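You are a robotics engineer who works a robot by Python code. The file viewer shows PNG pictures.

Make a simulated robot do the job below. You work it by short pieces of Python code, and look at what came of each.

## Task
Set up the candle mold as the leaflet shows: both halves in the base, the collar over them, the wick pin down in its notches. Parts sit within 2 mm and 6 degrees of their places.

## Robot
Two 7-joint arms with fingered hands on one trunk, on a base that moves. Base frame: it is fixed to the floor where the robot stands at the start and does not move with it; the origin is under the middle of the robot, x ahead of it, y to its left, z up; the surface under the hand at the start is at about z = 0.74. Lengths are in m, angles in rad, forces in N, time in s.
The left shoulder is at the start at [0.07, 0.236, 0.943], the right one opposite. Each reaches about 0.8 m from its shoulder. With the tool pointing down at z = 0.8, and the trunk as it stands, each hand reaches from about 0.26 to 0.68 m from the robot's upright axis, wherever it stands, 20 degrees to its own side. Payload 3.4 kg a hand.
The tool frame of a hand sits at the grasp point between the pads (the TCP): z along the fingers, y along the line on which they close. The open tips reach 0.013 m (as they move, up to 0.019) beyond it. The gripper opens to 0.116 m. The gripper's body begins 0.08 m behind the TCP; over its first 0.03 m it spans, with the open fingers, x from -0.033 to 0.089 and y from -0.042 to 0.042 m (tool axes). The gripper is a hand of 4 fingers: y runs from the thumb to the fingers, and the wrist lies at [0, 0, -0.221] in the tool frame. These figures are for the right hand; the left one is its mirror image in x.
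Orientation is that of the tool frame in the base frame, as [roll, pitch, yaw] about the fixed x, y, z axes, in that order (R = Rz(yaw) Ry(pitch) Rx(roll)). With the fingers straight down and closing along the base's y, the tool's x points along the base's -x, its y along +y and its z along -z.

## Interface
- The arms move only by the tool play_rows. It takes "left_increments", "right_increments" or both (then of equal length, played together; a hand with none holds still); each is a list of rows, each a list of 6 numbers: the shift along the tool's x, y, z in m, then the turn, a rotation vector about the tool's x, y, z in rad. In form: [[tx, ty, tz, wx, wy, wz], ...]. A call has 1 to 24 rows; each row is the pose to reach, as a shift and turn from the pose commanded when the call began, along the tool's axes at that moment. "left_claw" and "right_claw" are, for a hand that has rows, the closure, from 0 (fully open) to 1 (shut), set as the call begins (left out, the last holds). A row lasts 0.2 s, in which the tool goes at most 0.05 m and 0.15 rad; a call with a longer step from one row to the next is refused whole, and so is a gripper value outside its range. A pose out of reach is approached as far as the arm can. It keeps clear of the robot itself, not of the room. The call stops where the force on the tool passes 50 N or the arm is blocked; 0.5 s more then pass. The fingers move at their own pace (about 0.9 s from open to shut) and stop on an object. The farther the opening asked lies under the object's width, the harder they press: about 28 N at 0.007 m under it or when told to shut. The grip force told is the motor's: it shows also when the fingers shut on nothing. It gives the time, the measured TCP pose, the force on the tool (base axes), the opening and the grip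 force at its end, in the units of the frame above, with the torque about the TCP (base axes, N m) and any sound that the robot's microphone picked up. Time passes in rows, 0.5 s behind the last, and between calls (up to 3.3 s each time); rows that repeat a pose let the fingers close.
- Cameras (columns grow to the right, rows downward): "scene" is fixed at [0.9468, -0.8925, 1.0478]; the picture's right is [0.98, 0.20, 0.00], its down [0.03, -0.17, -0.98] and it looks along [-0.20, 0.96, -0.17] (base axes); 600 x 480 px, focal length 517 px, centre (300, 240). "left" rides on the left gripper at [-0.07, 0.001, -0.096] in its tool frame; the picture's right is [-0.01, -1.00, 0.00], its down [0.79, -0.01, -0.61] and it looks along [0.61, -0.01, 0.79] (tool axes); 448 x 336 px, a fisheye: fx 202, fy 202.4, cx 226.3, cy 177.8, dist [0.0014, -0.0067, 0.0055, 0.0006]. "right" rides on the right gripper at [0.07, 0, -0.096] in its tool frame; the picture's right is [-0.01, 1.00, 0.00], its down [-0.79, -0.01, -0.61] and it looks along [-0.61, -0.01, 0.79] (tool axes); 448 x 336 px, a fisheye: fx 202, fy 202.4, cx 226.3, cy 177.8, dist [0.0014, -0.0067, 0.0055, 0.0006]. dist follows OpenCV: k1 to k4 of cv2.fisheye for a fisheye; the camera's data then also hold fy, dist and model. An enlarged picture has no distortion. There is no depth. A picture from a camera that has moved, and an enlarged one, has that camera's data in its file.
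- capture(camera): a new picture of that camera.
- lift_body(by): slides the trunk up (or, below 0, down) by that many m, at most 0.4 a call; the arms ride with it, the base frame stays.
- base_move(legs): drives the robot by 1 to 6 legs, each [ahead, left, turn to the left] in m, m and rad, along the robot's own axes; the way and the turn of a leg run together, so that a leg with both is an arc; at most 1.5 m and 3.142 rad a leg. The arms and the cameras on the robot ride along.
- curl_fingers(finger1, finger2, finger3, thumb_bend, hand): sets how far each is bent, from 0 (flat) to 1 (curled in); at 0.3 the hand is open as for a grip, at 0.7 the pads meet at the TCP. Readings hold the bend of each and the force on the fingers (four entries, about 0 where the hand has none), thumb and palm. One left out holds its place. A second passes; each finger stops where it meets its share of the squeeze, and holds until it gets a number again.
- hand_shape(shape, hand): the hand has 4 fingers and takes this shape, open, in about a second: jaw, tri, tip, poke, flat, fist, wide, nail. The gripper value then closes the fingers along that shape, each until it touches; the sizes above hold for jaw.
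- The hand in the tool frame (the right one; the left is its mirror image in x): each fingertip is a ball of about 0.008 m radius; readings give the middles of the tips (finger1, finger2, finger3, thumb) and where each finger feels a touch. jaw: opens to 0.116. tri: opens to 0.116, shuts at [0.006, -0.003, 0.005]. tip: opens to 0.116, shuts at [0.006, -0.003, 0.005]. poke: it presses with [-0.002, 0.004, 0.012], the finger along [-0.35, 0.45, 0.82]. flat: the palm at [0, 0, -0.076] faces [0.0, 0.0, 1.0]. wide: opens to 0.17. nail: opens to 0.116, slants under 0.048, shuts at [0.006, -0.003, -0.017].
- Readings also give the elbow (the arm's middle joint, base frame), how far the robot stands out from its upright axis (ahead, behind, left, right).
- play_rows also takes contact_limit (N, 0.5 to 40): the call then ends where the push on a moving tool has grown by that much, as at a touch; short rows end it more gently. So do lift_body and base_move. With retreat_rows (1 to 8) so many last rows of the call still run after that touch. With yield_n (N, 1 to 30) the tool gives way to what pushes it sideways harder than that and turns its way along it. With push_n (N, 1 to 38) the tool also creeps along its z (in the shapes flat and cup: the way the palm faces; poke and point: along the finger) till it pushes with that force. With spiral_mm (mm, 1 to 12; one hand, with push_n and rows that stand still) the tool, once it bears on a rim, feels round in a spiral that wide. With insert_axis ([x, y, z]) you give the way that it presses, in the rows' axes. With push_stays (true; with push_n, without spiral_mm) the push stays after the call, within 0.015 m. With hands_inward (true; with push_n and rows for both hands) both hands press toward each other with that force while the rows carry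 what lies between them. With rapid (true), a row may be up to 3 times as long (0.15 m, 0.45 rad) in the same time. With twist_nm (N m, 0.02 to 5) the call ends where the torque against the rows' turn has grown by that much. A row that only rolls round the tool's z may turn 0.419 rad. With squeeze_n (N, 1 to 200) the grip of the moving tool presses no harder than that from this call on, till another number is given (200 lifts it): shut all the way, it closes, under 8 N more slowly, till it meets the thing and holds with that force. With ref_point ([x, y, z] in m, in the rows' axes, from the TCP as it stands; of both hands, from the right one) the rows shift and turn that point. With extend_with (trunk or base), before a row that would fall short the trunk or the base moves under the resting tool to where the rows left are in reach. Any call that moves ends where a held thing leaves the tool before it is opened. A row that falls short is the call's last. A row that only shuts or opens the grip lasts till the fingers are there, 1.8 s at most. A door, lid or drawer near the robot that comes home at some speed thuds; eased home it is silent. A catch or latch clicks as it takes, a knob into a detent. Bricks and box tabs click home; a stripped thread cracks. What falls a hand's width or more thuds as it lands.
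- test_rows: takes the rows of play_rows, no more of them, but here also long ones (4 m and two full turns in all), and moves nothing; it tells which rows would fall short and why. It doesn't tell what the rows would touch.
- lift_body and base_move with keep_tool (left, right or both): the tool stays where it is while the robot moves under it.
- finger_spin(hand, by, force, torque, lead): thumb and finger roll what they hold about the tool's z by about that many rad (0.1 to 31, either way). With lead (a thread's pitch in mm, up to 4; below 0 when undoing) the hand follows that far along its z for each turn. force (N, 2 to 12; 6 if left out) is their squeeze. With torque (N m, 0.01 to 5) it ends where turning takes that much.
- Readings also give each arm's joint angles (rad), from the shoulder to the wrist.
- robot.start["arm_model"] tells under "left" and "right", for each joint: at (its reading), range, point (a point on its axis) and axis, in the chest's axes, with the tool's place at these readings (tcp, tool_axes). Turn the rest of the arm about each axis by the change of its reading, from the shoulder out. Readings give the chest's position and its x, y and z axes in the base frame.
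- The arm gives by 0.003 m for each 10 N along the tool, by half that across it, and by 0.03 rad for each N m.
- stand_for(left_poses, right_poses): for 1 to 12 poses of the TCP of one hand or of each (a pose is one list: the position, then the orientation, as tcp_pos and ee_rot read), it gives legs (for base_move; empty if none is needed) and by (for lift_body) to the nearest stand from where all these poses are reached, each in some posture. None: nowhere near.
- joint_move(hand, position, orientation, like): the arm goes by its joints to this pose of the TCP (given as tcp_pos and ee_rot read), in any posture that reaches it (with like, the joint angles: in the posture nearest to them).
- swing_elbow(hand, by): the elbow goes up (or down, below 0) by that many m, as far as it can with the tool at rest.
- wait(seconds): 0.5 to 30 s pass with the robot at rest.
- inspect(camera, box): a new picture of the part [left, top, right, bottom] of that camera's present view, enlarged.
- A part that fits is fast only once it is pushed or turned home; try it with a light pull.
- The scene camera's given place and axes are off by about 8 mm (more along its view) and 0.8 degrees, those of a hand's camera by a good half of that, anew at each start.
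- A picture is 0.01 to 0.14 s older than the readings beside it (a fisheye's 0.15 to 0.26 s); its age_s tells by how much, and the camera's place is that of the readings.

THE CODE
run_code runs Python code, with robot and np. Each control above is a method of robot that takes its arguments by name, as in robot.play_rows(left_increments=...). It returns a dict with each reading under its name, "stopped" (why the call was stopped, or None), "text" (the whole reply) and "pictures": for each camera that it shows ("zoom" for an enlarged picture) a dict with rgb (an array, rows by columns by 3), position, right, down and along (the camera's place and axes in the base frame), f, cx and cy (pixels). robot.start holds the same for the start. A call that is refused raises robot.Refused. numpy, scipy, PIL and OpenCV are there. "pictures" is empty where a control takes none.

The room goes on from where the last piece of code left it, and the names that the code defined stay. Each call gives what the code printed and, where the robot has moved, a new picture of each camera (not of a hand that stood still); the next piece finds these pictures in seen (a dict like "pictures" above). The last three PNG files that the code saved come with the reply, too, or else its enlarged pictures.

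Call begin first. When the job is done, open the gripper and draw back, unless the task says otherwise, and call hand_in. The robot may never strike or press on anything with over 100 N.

Request:
begin()

```text
The code runs in /workdir/runs/start0.
clock: 0.0
left_tcp_pos: [0.514, 0.1268, 1.056]
left_ee_rot: [3.14, 0.0, -3.141]
left_ft_force: [0.2, -0.7, 0.1]
left_torque: [0.0, -0.01, 0.0]
left_grip_width: 0.1158
left_grip_force: 0.0
left_shape: jaw
left_bend: [0.3, 0.3, 0.3, 0.3]
left_finger forces: [0.0, 0.0, 0.0, 0.0, 0.1, 0.1]
left_fingertips: [[-0.0186, 0.0657, 0.0042], [0.0194, 0.0658, 0.0052], [0.0184, -0.0668, 0.0054], [-0.0192, -0.0664, 0.0054]]
left_joint angles: [2.374, 0.115, -2.026, 0.654, -0.819, 2.009, -1.049]
left_elbow: [0.2715, 0.2413, 1.1327]
right_tcp_pos: [0.4072, -0.1616, 1.0235]
right_ee_rot: [3.141, -0.001, 3.141]
right_ft_force: [0.4, 0.4, 0.8]
right_torque: [-0.03, 0.02, 0.02]
right_grip_width: 0.1163
right_grip_force: 0.0
right_shape: jaw
right_bend: [0.3, 0.3, 0.3, 0.3]
right_finger forces: [0.0, 0.0, 0.1, 0.0, 0.0, 0.0]
right_fingertips: [[0.0186, 0.0661, 0.0049], [-0.0185, 0.0656, 0.0048], [-0.0194, -0.0662, 0.005], [0.0191, -0.0665, 0.0042]]
right_joint angles: [2.311, 0.644, -1.574, 1.524, -0.96, 2.011, 2.59]
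right_elbow: [0.2433, -0.3763, 1.1013]
trunk travel left (down, up): [-0.45, 0.49]
robot x, y, heading: [-0.0043, 0.0023, 0.004]
stands out: [0.61, 0.263, 0.317, 0.443]
chest position: [0.0024, -0.0006, 0.9432]
chest axes: [[1.0, 0.0, -0.0028], [0.0, 1.0, 0.0004], [0.0028, -0.0004, 1.0]]
at 0 s; pictures: scene, right, left
```

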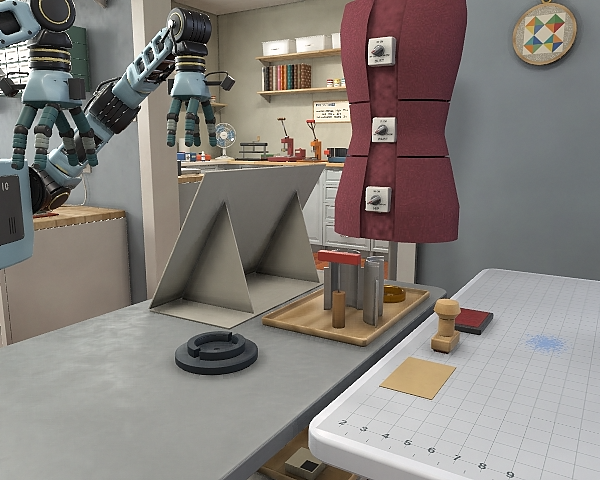

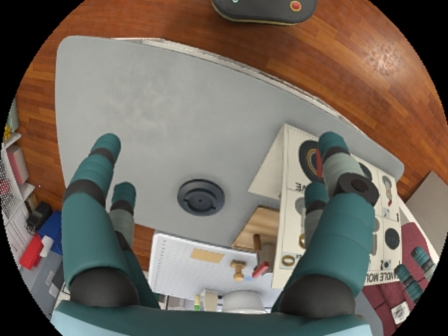

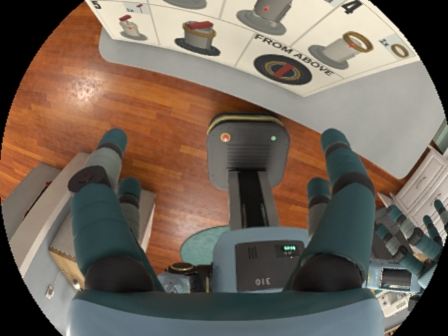

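```python
import numpy as np, cv2
from PIL import Image
print({k:(v if k not in('pictures','text','arm_model') else '...') for k,v in robot.start.items()})
for c,p in robot.start['pictures'].items():
    print(c,{k:(v if k!='rgb' else v.shape) for k,v in p.items()})
a=robot.inspect(camera='scene',box=[250,220,450,370])
b=robot.inspect(camera='scene',box=[160,300,280,396])
c=robot.inspect(camera='left',box=[60,0,420,130])
print(a['text'])
print({k:(v if k!='rgb' else v.shape) for k,v in c['pictures']['zoom'].items()})
```

```text
{'stopped': None, 'text': '...', 'clock': 0.0, 'left_tcp_pos': [0.514, 0.1268, 1.056], 'left_ee_rot': [3.14, 0.0, -3.141], 'left_ft_force': [0.2, -0.7, 0.1], 'left_torque': [0.0, -0.01, 0.0], 'left_grip_width': 0.1158, 'left_grip_force': 0.0, 'left_shape': 'jaw', 'left_bend': [0.3, 0.3, 0.3, 0.3], 'left_finger forces': [0.0, 0.0, 0.0, 0.0, 0.1, 0.1], 'left_fingertips': [[-0.0186, 0.0657, 0.0042], [0.0194, 0.0658, 0.0052], [0.0184, -0.0668, 0.0054], [-0.0192, -0.0664, 0.0054]], 'left_joint angles': [2.374, 0.115, -2.026, 0.654, -0.819, 2.009, -1.049], 'left_elbow': [0.2715, 0.2413, 1.1327], 'right_tcp_pos': [0.4072, -0.1616, 1.0235], 'right_ee_rot': [3.141, -0.001, 3.141], 'right_ft_force': [0.4, 0.4, 0.8], 'right_torque': [-0.03, 0.02, 0.02], 'right_grip_width': 0.1163, 'right_grip_force': 0.0, 'right_shape': 'jaw', 'right_bend': [0.3, 0.3, 0.3, 0.3], 'right_finger forces': [0.0, 0.0, 0.1, 0.0, 0.0, 0.0], 'right_fingertips': [[0.0186, 0.0661, 0.0049], [-0.0185, 0.0656, 0.0048], [-0.0194, -0.0662, 0.005], [0.0191, -0.0665, 0.0042]], 'right_joint angles': [2.311, 0.644, -1.574, 1.524, -0.96, 2.011, 2.59], 'right_elbow': [0.2433, -0.3763, 1.1013], 'trunk travel left (down, up)': [-0.45, 0.49], 'robot x, y, heading': [-0.0043, 0.0023, 0.004], 'stands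 out': [0.61, 0.263, 0.317, 0.443], 'chest position': [0.0024, -0.0006, 0.9432], 'chest axes': [[1.0, 0.0, -0.0028], [0.0, 1.0, 0.0004], [0.0028, -0.0004, 1.0]], 'pictures': '...', 'arm_model': '...'}
scene {'position': array([ 0.9468, -0.8925,  1.0478]), 'right': array([0.9796, 0.2011, 0.    ]), 'down': array([ 0.0349, -0.17  , -0.9848]), 'along': array([-0.198 ,  0.9647, -0.1735]), 'f': 517.4, 'cx': 300.0, 'cy': 240.0, 'age_s': 0.112, 'rgb': (480, 600, 3)}
right {'position': array([ 0.3371, -0.1599,  1.121 ]), 'right': array([ 0.0083,  1.    , -0.0012]), 'down': array([ 0.7956, -0.006 ,  0.6058]), 'along': array([ 0.6058, -0.0059, -0.7956]), 'f': 202.0, 'cx': 226.3, 'cy': 177.8, 'fy': 202.4, 'dist': array([ 0.0014, -0.0067,  0.0055,  0.0006]), 'model': 'fisheye', 'age_s': 0.211, 'rgb': (336, 448, 3)}
left {'position': array([0.5849, 0.1269, 1.1501]), 'right': array([ 0.0094, -1.    , -0.0014]), 'down': array([-0.7945, -0.0084,  0.6071]), 'along': array([-0.6071, -0.0046, -0.7946]), 'f': 202.0, 'cx': 226.3, 'cy': 177.8, 'fy': 202.4, 'dist': array([ 0.0014, -0.0067,  0.0055,  0.0006]), 'model': 'fisheye', 'age_s': 0.257, 'rgb': (336, 448, 3)}
3.00 times; it has an f, cx and cy of its own
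{'position': array([0.5849, 0.1269, 1.1501]), 'right': array([ 0.0094, -1.    , -0.0014]), 'down': array([-0.7945, -0.0084,  0.6071]), 'along': array([-0.6071, -0.0046, -0.7946]), 'f': 104.5, 'cx': 223.8, 'cy': 223.8, 'age_s': 0.257, 'rgb': (448, 448, 3)}
at 0 s; pictures: 002_zoom.png, 003_zoom.png, 004_zoom.png
```

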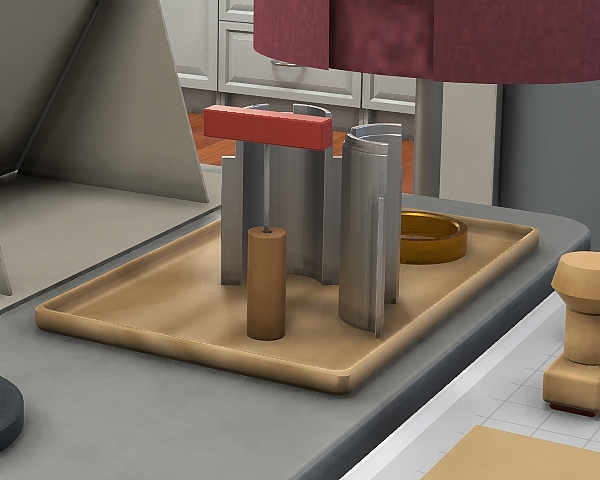

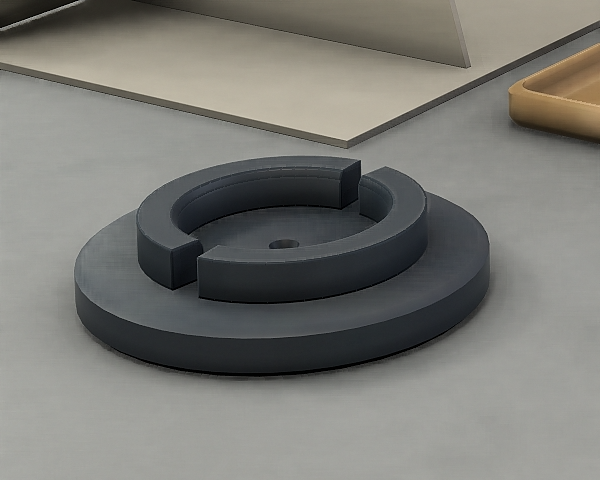

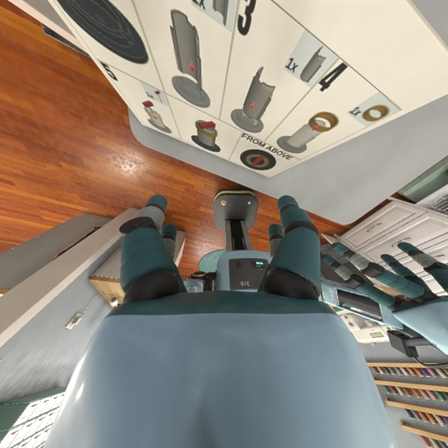

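```python
from scipy.spatial.transform import Rotation as Rot
def ray(p,u,v):
    if p.get('model')=='fisheye':
        K=np.array([[p['f'],0,p['cx']],[0,p['fy'],p['cy']],[0,0,1.]])
        x,y=(u-p['cx'])/p['f'],(v-p['cy'])/p['fy']
        td=np.hypot(x,y); th=td; k=p['dist']
        for i in range(20):
            th=td/(1+k[0]*th**2+k[1]*th**4+k[2]*th**6+k[3]*th**8)
        s=np.sin(th)/max(td,1e-9); d=np.array([x*s,y*s,np.cos(th)])
    else:
        d=np.array([(u-p['cx'])/p['f'],(v-p['cy'])/p['f'],1.])
    d=d[0]*p['right']+d[1]*p['down']+d[2]*p['along']
    return np.array(p['position']),d/np.linalg.norm(d)
def proj(p,X):
    X=np.atleast_2d(X)-p['position']
    x,y,z=X@p['right'],X@p['down'],X@p['along']
    if p.get('model')=='fisheye':
        r=np.hypot(x,y); th=np.arctan2(r,z); k=p['dist']
        td=th*(1+k[0]*th**2+k[1]*th**4+k[2]*th**6+k[3]*th**8)
        return np.c_[p['cx']+p['f']*td*x/r,p['cy']+p['fy']*td*y/r]
    return np.c_[p['cx']+p['f']*x/z,p['cy']+p['f']*y/z]
def onz(p,u,v,z):
    o,d=ray(p,u,v); return o+d*(z-o[2])/d[2]
def tri(obs):
    A=np.zeros((3,3));b=np.zeros(3);R=[]
    for p,u,v in obs:
        o,d=ray(p,u,v);M=np.eye(3)-np.outer(d,d);A+=M;b+=M@o;R.append((o,M))
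    X=np.linalg.solve(A,b)
    return X,[round(float(np.linalg.norm(M@(X-o))),4) for o,M in R]
np.set_printoptions(precision=4,suppress=True)
S0=robot.start['pictures']['scene']
for n,(u,v) in dict(base=(216,358),easel1=(230,329),easel2=(149,309),easel3=(324,283),tray1=(262,323),tray2=(365,346),tray3=(430,296),pin=(339,328),h1=(373,323),h2=(343,313),collar=(393,300)).items():
    print(n,onz(S0,u,v,0.74))
def save(p,name,rot=0,scale=1):
    im=Image.fromarray(p['rgb'] if isinstance(p,dict) else p)
    if rot: im=im.rotate(rot,expand=True)
    if scale!=1: im=im.resize((int(im.width*scale),int(im.height*scale)),Image.LANCZOS)
    im.save(name)
a=robot.inspect(camera='right',box=[270,110,420,290])
save(a['pictures']['zoom'],'a.png',180,2)
a=robot.inspect(camera='left',box=[200,0,360,110])
save(a['pictures']['zoom'],'b.png',0,2)
a=robot.inspect(camera='left',box=[90,0,240,80])
save(a['pictures']['zoom'],'c.png',0,2)
```

```text
base [ 0.6769 -0.2018  0.74  ]
easel1 [ 0.6555 -0.0772  0.74  ]
easel2 [ 0.4629 -0.0006  0.74  ]
easel3 [0.7664 0.2646 0.74  ]
tray1 [ 0.7013 -0.0358  0.74  ]
tray2 [ 0.8912 -0.1091  0.74  ]
tray3 [1.0038 0.203  0.74  ]
pin [ 0.8401 -0.0341  0.74  ]
h1 [0.8965 0.0043 0.74  ]
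h2 [0.8368 0.0507 0.74  ]
collar [0.9277 0.1572 0.74  ]
at 0 s; pictures: a.png, b.png, c.png
```

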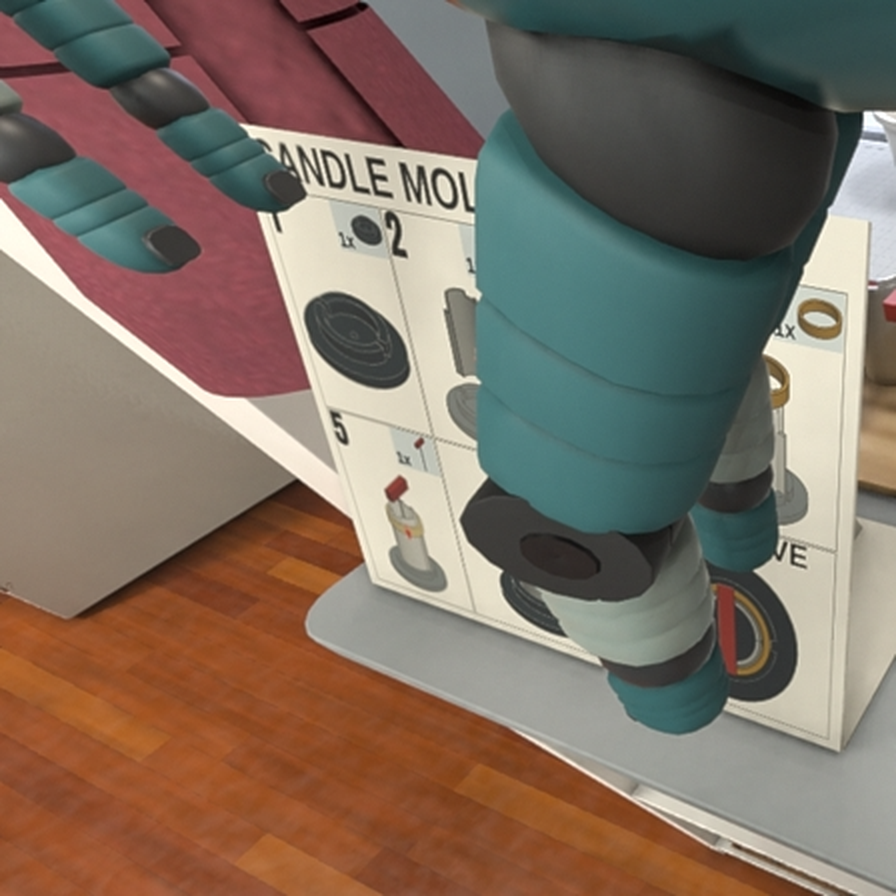

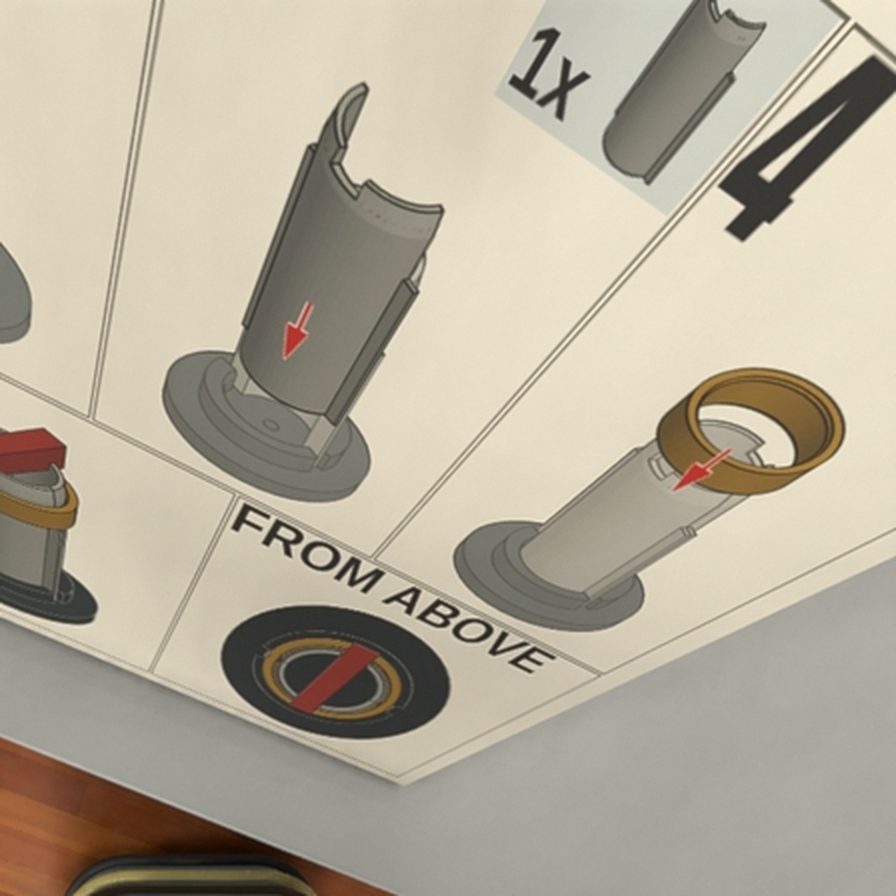

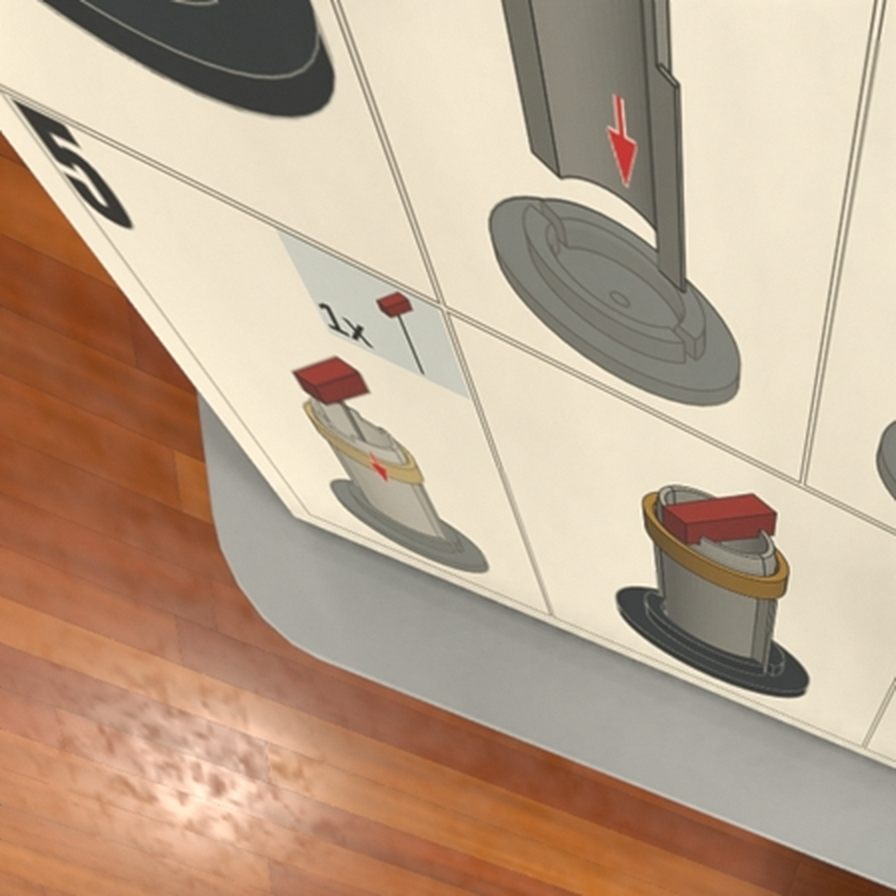

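```python
R0=robot.start['pictures']['right'];L0=robot.start['pictures']['left']
for n,(u,v) in dict(c1=(62,38),e1=(150,42),e2=(250,72),e3=(330,112),c2=(404,166),far1=(150,229),far2=(62,170),base=(201,198),eas=(284,124),eas2=(249,191),tray=(258,207),tray2=(232,245)).items():
    print(n,onz(R0,u,v,0.74))
print('base floor front', onz(R0,262,22,0.2),onz(R0,262,22,0.0))
for uv in [(248,113),(210,120),(287,120),(207,180),(289,180)]:
    print(uv,onz(L0,*uv,0.2),onz(L0,*uv,0.1))
print(tri([(S0,216,356),(R0,201,198)]))
print(robot.start['arm_model'])
a=robot.inspect(camera='right',box=[130,150,300,310])
save(a['pictures']['zoom'],'a.png',180,2)
a=robot.inspect(camera='left',box=[180,90,320,270])
save(a['pictures']['zoom'],'b.png',0,2)
a=robot.inspect(camera='scene',box=[200,350,440,480])
save(a['pictures']['zoom'],'c.png',0,1)
```

```text
c1 [ 0.252  -0.5087  0.74  ]
e1 [ 0.3165 -0.2989  0.74  ]
e2 [ 0.3856 -0.1175  0.74  ]
e3 [0.4544 0.0578 0.74  ]
c2 [0.5858 0.3834 0.74  ]
far1 [ 0.832  -0.4099  0.74  ]
far2 [ 0.5945 -0.6516  0.74  ]
base [ 0.6924 -0.2288  0.74  ]
eas [ 0.4892 -0.0428  0.74  ]
eas2 [ 0.6692 -0.1061  0.74  ]
tray [ 0.7271 -0.0777  0.74  ]
tray2 [ 0.9088 -0.146   0.74  ]
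base floor front [ 0.2213 -0.0104  0.2   ] [0.1962 0.022  0.    ]
(248, 113) [0.2593 0.0187 0.2   ] [0.2251 0.0073 0.1   ]
(210, 120) [0.2196 0.206  0.2   ] [0.1812 0.2143 0.1   ]
(287, 120) [ 0.2324 -0.1846  0.2   ] [ 0.1953 -0.2174  0.1   ]
(207, 180) [-0.1588  0.2368  0.2   ] [-0.237   0.2484  0.1   ]
(289, 180) [-0.154  -0.2654  0.2   ] [-0.2318 -0.3067  0.1   ]
(array([ 0.6842, -0.2257,  0.7518]), [0.0024, 0.0024])
{'left': {'at': [2.37347, 0.11537, -2.02668, 0.65432, -0.81926, 2.00852, -1.04842], 'range': [[-1.15192, 2.96706], [-0.40143, 2.56563], [-2.56563, 2.56563], [0.03491, 2.51327], [-2.86234, 2.86234], [-2.00713, 2.00713], [-3.00197, 3.00197]], 'point': [[0.0673, 0.1696, 0.0002], [0.0673, 0.2365, 0.0002], [0.1238, 0.246, 0.059], [0.2667, 0.2425, 0.1895], [0.3459, 0.221, 0.2488], [0.5074, 0.1278, 0.3373], [0.5077, 0.1278, 0.2823]], 'axis': [[0.0, -1.0, 0.0004], [-0.7212, 0.0003, 0.6927], [-0.6881, -0.1154, -0.7164], [0.6125, 0.437, -0.6587], [-0.7828, 0.4513, -0.4284], [0.4986, 0.8668, 0.0021], [-0.0055, 0.0007, 1.0]], 'slides': [False, False, False, False, False, False, False], 'tcp': [0.5086, 0.1277, 0.1159], 'tool_axes': [[-1.0, -0.0004, -0.0055], [-0.0004, 1.0, -0.0007], [0.0055, -0.0007, -1.0]]}, 'right': {'at': [2.31064, 0.64438, -1.57481, 1.52437, -0.96028, 2.01044, 2.59007], 'range': [[-1.15192, 2.96706], [-0.40143, 2.56563], [-2.56563, 2.56563], [0.03491, 2.51327], [-2.86234, 2.86234], [-2.00713, 2.00713], [-3.00197, 3.00197]], 'point': [[0.0673, -0.1688, 0.0004], [0.0673, -0.2357, 0.0004], [0.1157, -0.285, 0.0448], [0.2412, -0.377, 0.1599], [0.3033, -0.3204, 0.2163], [0.4007, -0.1613, 0.3046], [0.401, -0.1613, 0.2496]], 'axis': [[0.0, -1.0, 0.0004], [0.6762, -0.0003, -0.7367], [0.5889, -0.6005, 0.5409], [-0.6744, 0.0036, 0.7383], [0.4721, 0.7709, 0.4275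], [-0.8518, 0.5239, -0.0042], [0.0047, -0.0004, -1.0]], 'slides': [False, False, False, False, False, False, False], 'tcp': [0.4018, -0.1614, 0.0832], 'tool_axes': [[-1.0, 0.0, -0.0047], [0.0, 1.0, -0.0004], [0.0047, -0.0004, -1.0]]}}
at 0 s; pictures: a.png, b.png, c.png
```

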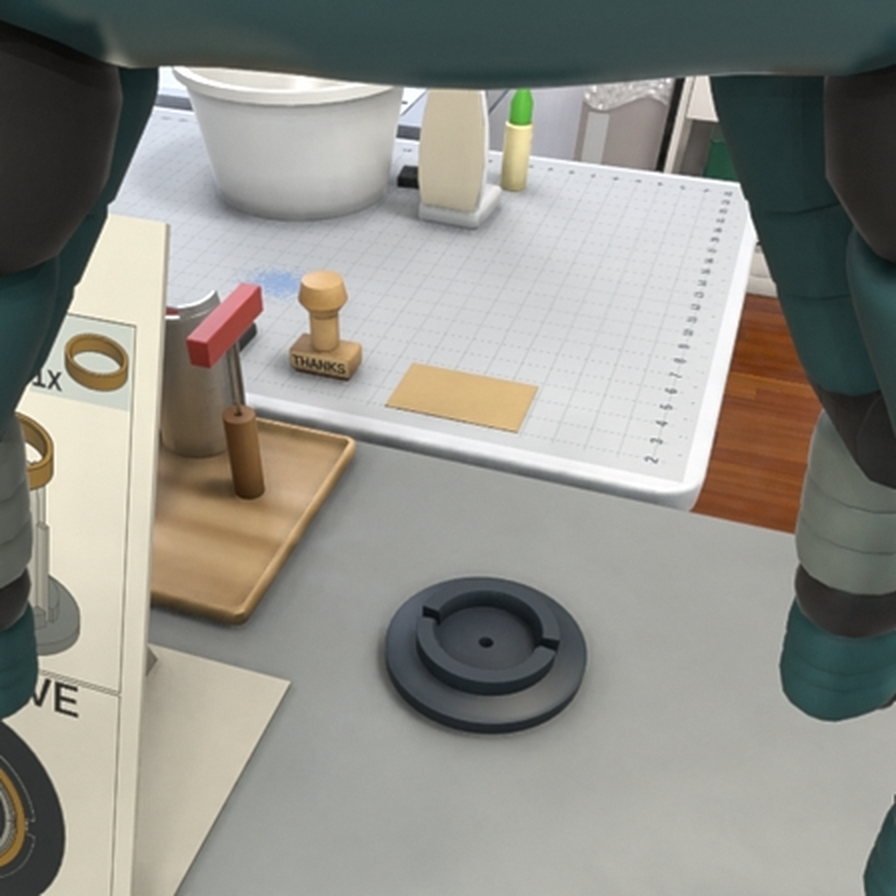

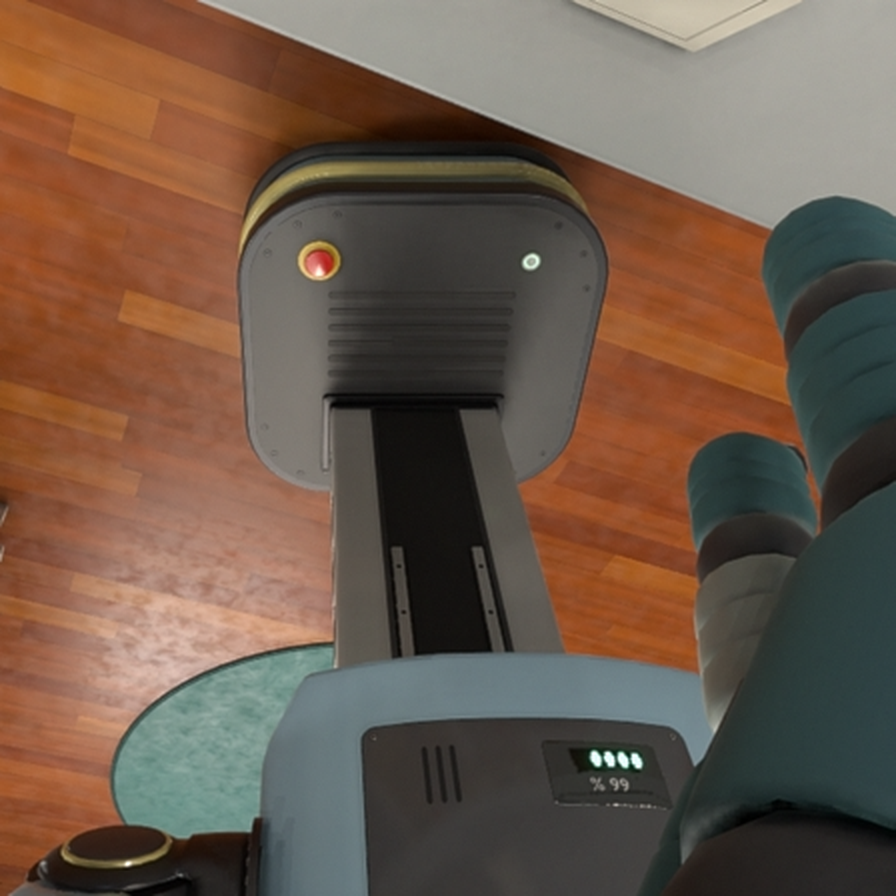

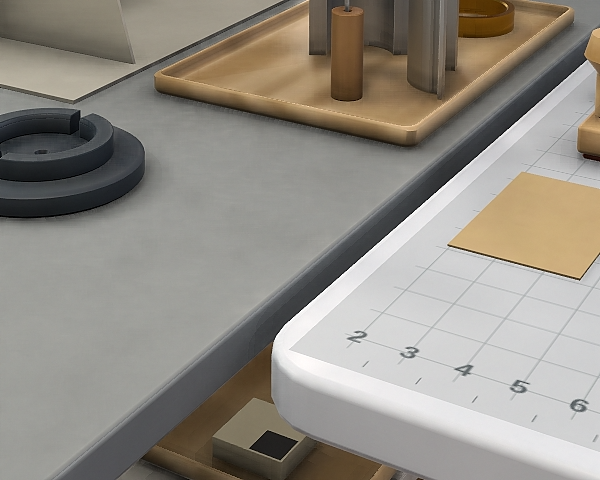

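```python
for uv in [(153,195),(150,250),(85,152),(180,262),(195,235)]:
    print(uv,onz(L0,*uv,0.0))
a=robot.inspect(camera='left',box=[0,100,230,336])
save(a['pictures']['zoom'],'b.png',0,2)
a=robot.inspect(camera='right',box=[40,0,260,140])
save(a['pictures']['zoom'],'a.png',180,2)
a=robot.inspect(camera='left',box=[260,40,448,300])
save(a['pictures']['zoom'],'c.png',0,2)
```

```text
(153, 195) [-0.4743  0.7102  0.    ]
(150, 250) [-1.3257  0.9713  0.    ]
(85, 152) [-0.0533  1.2215  0.    ]
(180, 262) [-1.551   0.6563  0.    ]
(195, 235) [-0.9841  0.4132  0.    ]
at 0 s; pictures: b.png, a.png, c.png
```

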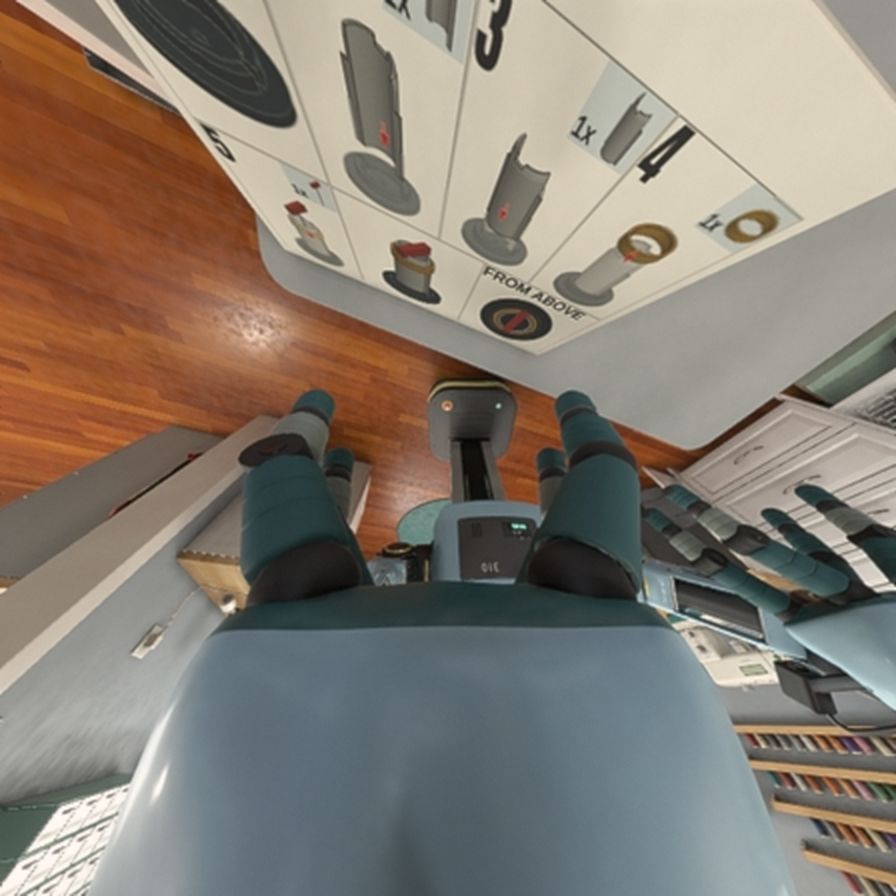

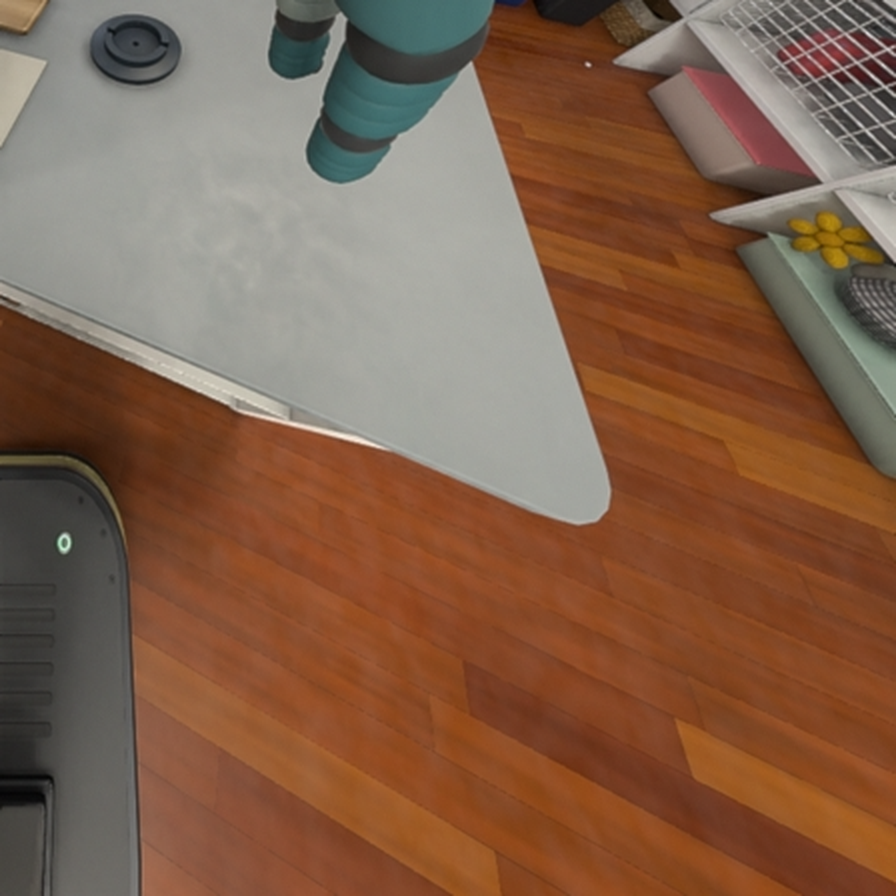

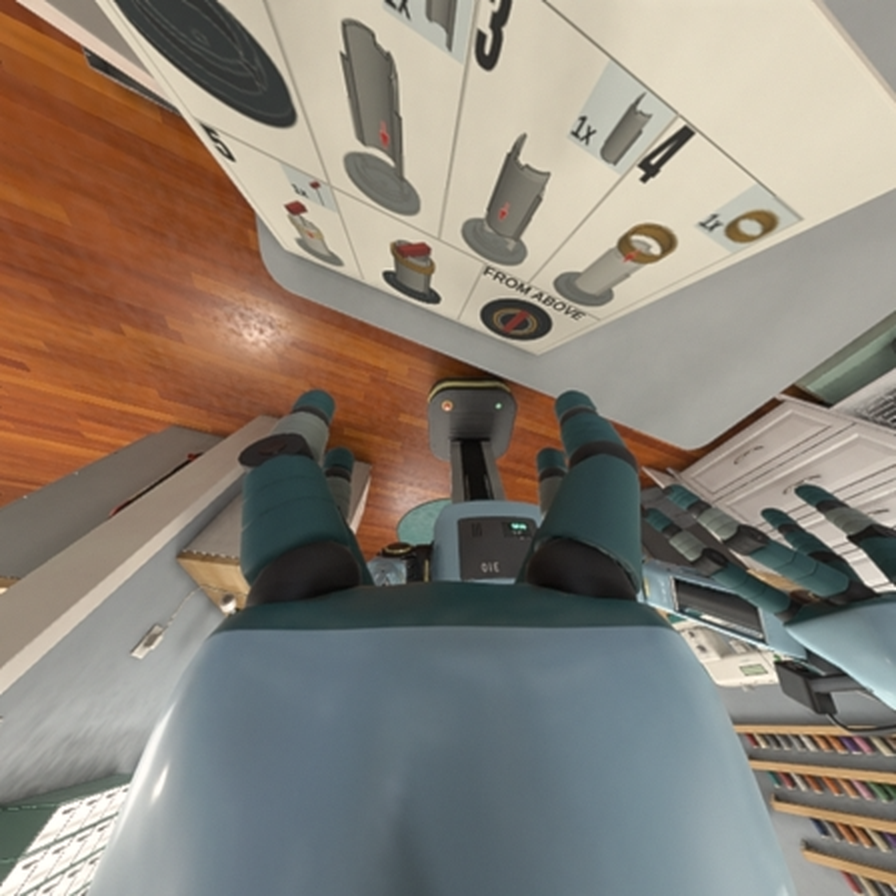

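```python
ST={}
def upd(r,show=True):
    global ST
    for k,v in r.items():
        if k not in('pictures','text'): ST[k]=v
    if show:
        print('t',r.get('clock'),'stopped:',r.get('stopped'))
    return r
upd(robot.start,False)
def pose(h):
    return np.array(ST[h+'_tcp_pos']),Rot.from_euler('xyz',ST[h+'_ee_rot'])
def st(h='right'):
    for k in ['tcp_pos','ee_rot','ft_force','torque','grip_width','grip_force','finger forces','joint angles','elbow']:
        print(' ',k,ST.get(h+'_'+k),end=';')
    print(' base',ST.get('robot x, y, heading'),'chest',ST.get('chest position'))
r=upd(robot.lift_body(by=0.05))
r=upd(robot.base_move(legs=[[-0.28,0.0,0.0],[0,0,-0.36]]))
print(r['text'])
```

```text
t 1.2 stopped: None
t 4.5 stopped: None
clock: 4.5
left_tcp_pos: [0.2426, -0.0636, 1.107]
left_ee_rot: [-3.141, -0.002, 2.779]
left_ft_force: [0.0, -0.2, 0.8]
left_torque: [-0.01, -0.01, -0.04]
left_grip_width: 0.1158
left_grip_force: 0.2
left_shape: jaw
left_bend: [0.3, 0.3, 0.3, 0.3]
left_finger forces: [0.0, 0.0, 0.0, 0.0, 0.1, 0.1]
left_fingertips: [[-0.0186, 0.0657, 0.0042], [0.0194, 0.0658, 0.0052], [0.0184, -0.0668, 0.0054], [-0.0192, -0.0664, 0.0054]]
left_joint angles: [2.372, 0.11, -2.028, 0.646, -0.819, 2.012, -1.052]
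left_elbow: [0.0545, 0.1281, 1.1798]
right_tcp_pos: [0.0377, -0.2965, 1.0737]
right_ee_rot: [-3.139, -0.001, 2.78]
right_ft_force: [0.0, -0.4, -0.4]
right_torque: [0.01, 0.01, -0.01]
right_grip_width: 0.1163
right_grip_force: 0.0
right_shape: jaw
right_bend: [0.3, 0.3, 0.3, 0.3]
right_finger forces: [0.0, 0.0, 0.0, 0.0, 0.0, 0.0]
right_fingertips: [[0.0186, 0.0661, 0.0049], [-0.0185, 0.0656, 0.0048], [-0.0194, -0.0662, 0.005], [0.0191, -0.0665, 0.0042]]
right_joint angles: [2.309, 0.644, -1.573, 1.524, -0.96, 2.012, 2.59]
right_elbow: [-0.1893, -0.4416, 1.1509]
trunk travel left (down, up): [-0.5, 0.44]
robot x, y, heading: [-0.2822, -0.0013, -0.362]
stands out: [0.611, 0.263, 0.316, 0.442]
chest position: [-0.2823, -0.0016, 0.9934]
chest axes: [[0.9353, -0.3539, -0.003], [0.3539, 0.9353, 0.0], [0.0027, -0.0011, 1.0]]
at 4 s; pictures: scene, right, left
```

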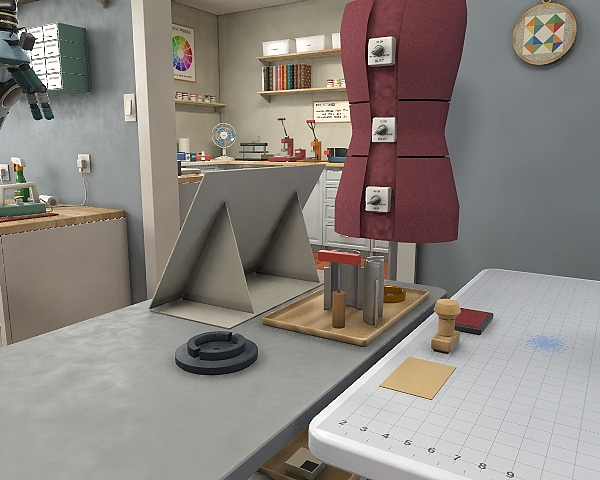

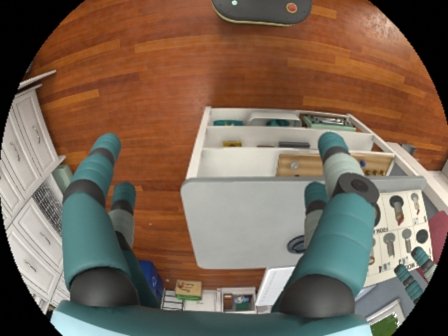

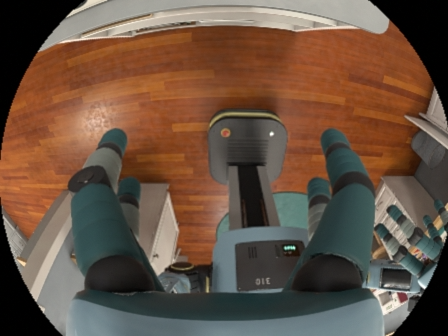

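```python
R1=seen['right'];L1=seen['left']
TH=-0.36
eu=np.array([np.cos(TH),np.sin(TH),0]);ev=np.array([-np.sin(TH),np.cos(TH),0])
def uvz(X): return np.array([X@eu,X@ev,X[2]])
def xyz(u,v,z): return u*eu+v*ev+np.array([0,0,z])
for n,(u,v,z) in dict(f1=(207,107,0.05),f2=(300,110,0.05),f3=(350,115,0.05),t1=(184,181,.74),t2=(300,178,.74),t3=(420,178,.74),t4=(199,267,.74)).items():
    print(n,uvz(onz(R1,u,v,z)))
a=robot.inspect(camera='right',box=[170,90,310,200])
save(a['pictures']['zoom'],'a.png',180,2)
a=robot.inspect(camera='right',box=[340,170,448,300])
save(a['pictures']['zoom'],'b.png',180,2)
```

```text
f1 [ 0.4147 -0.3759  0.05  ]
f2 [0.4213 0.1724 0.05  ]
f3 [0.4197 0.5371 0.05  ]
t1 [ 0.4079 -0.3821  0.74  ]
t2 [ 0.401  -0.0591  0.74  ]
t3 [0.4074 0.5049 0.74  ]
t4 [ 0.9002 -0.3941  0.74  ]
at 4 s; pictures: a.png, b.png
```

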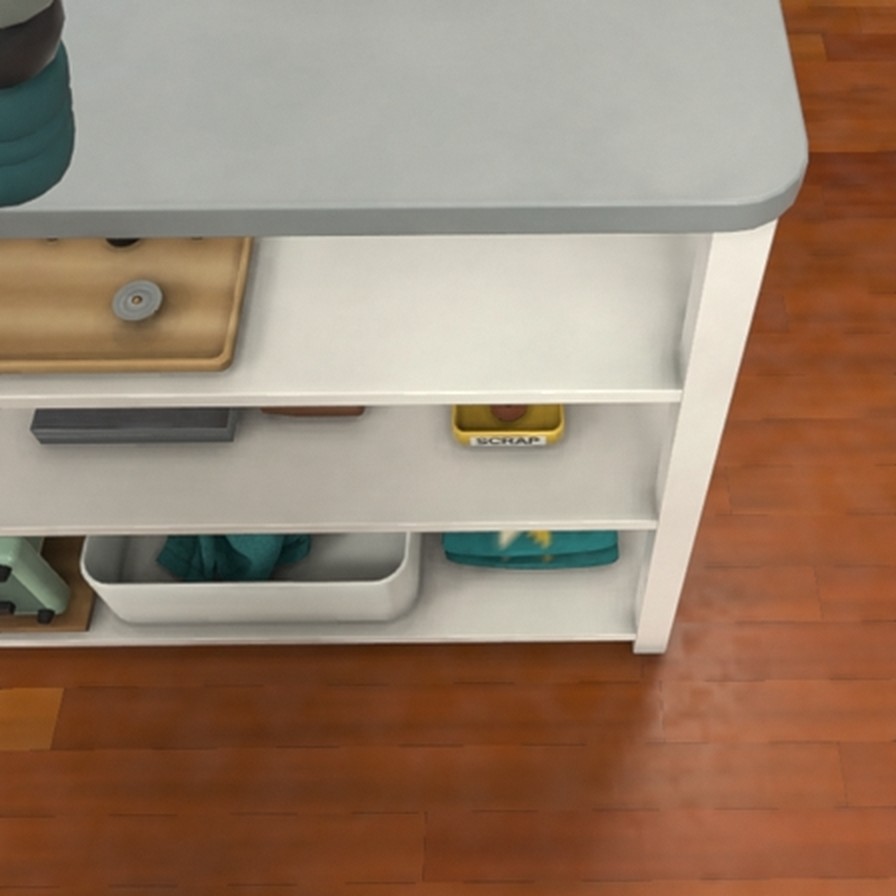

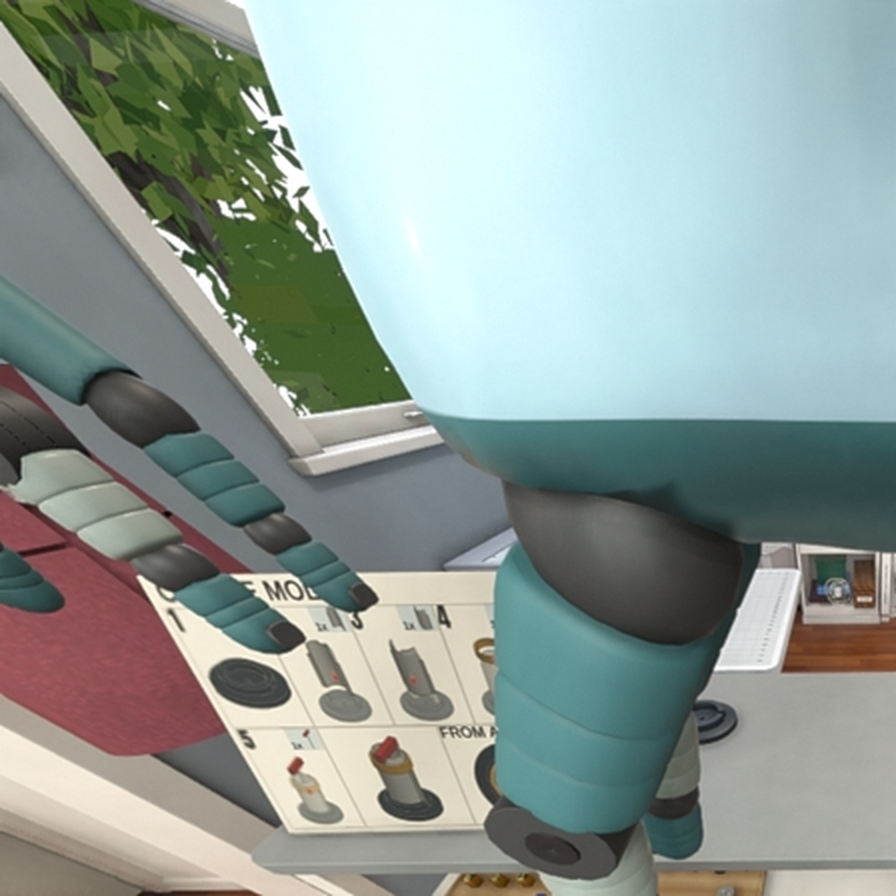

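```python
import time
def rows_to(p0,R0_,p1,R1_,step=0.03,astep=0.12,minrows=1):
    d=R0_.inv().apply(np.array(p1)-p0); w=(R0_.inv()*R1_).as_rotvec()
    n=max(minrows,int(np.ceil(np.linalg.norm(d)/step)),int(np.ceil(np.linalg.norm(w)/astep)))
    return [list(np.r_[d,w]*(i+1)/n) for i in range(n)]
def go(h,p1=None,R1_=None,step=0.03,astep=0.12,hold=0,claw=None,test=True,show=True,**kw):
    p0,R0_=pose(h)
    p1=p0 if p1 is None else np.array(p1,float); R1_=R0_ if R1_ is None else R1_
    rows=rows_to(p0,R0_,p1,R1_,step,astep)
    if len(rows)+hold>24:
        f=(24-hold)/len(rows)*0.95
        w=(R0_.inv()*R1_).as_rotvec()
        r=go(h,p0+(p1-p0)*f,R0_*Rot.from_rotvec(w*f),step,astep,0,claw,test,show,**kw)
        if r['stopped']: return r
        return go(h,p1,R1_,step,astep,hold,None,test,show,**kw)
    rows+= [rows[-1]]*hold
    args={h+'_increments':rows}
    if claw is not None: args[h+'_claw']=claw
    r=upd(robot.play_rows(**args,**kw),show)
    p,R=pose(h)
    if show: print('  err mm',((p-p1)*1000).round(1),'deg',np.degrees((R*R1_.inv()).as_rotvec()).round(2),'F',r[h+'_ft_force'])
    return r
def test(h,p1,R1_):
    p0,R0_=pose(h)
    rows=rows_to(p0,R0_,p1,R1_,0.05,0.15)
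    if len(rows)>24: rows=rows_to(p0,R0_,p1,R1_,10,10,24)
    return robot.test_rows(**{h+'_increments':rows})['text']
def Rdown(yaw): # yaw of the direction the right camera looks to
    return Rot.from_euler('xyz',[np.pi,0,np.pi+yaw])
r=upd(robot.base_move(legs=[[0.08,0.36,0.0]]))
p,R=pose('right')
print(uvz(p))
print(test('right',p,Rdown(TH+0.5)))
r=go('right',p,Rdown(TH+0.5))
st()
```

```text
t 7.2 stopped: None
[0.2221 0.0978 1.0734]
every row is in reach
right fingertips at the last pose, as now bent (base frame): [[0.213, 0.076, 1.069], [0.251, 0.081, 1.069], [0.269, -0.049, 1.069], [0.232, -0.055, 1.069]]
t 9.3 stopped: None
  err mm [-0.6 -1.8  1.5] deg [ 0.2   0.03 -0.02] F [-0.3, -1.9, 0.3]
  tcp_pos [0.2417, 0.0115, 1.0749];  ee_rot [3.138, 0.0, -3.002];  ft_force [-0.3, -1.9, 0.3];  torque [-0.01, -0.02, 0.03];  grip_width 0.1163;  grip_force 0.1;  finger forces [0.0, 0.0, 0.1, 0.1, 0.0, 0.0];  joint angles [2.492, 0.628, -1.822, 1.525, -0.841, 1.908, 1.995];  elbow [-0.0088, -0.1184, 1.1761]; base [-0.0797, 0.3051, -0.363] chest [-0.0785, 0.3071, 0.9939]
at 9 s; pictures: scene, right, left
```

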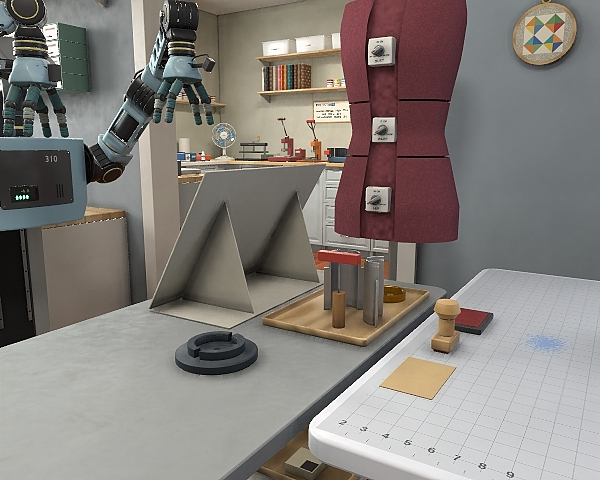

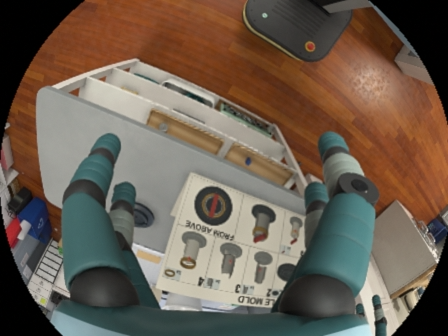

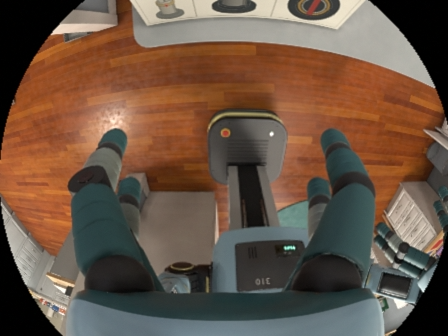

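```python
R2=seen['right'];L2=seen['left']
a=robot.inspect(camera='right',box=[160,170,310,310])
save(a['pictures']['zoom'],'a.png',180,2)
a=robot.inspect(camera='right',box=[180,175,290,255])
save(a['pictures']['zoom'],'b.png',180,2)
a=robot.inspect(camera='right',box=[190,230,280,300])
save(a['pictures']['zoom'],'c.png',180,2)
```

```text
at 9 s; pictures: a.png, b.png, c.png
```

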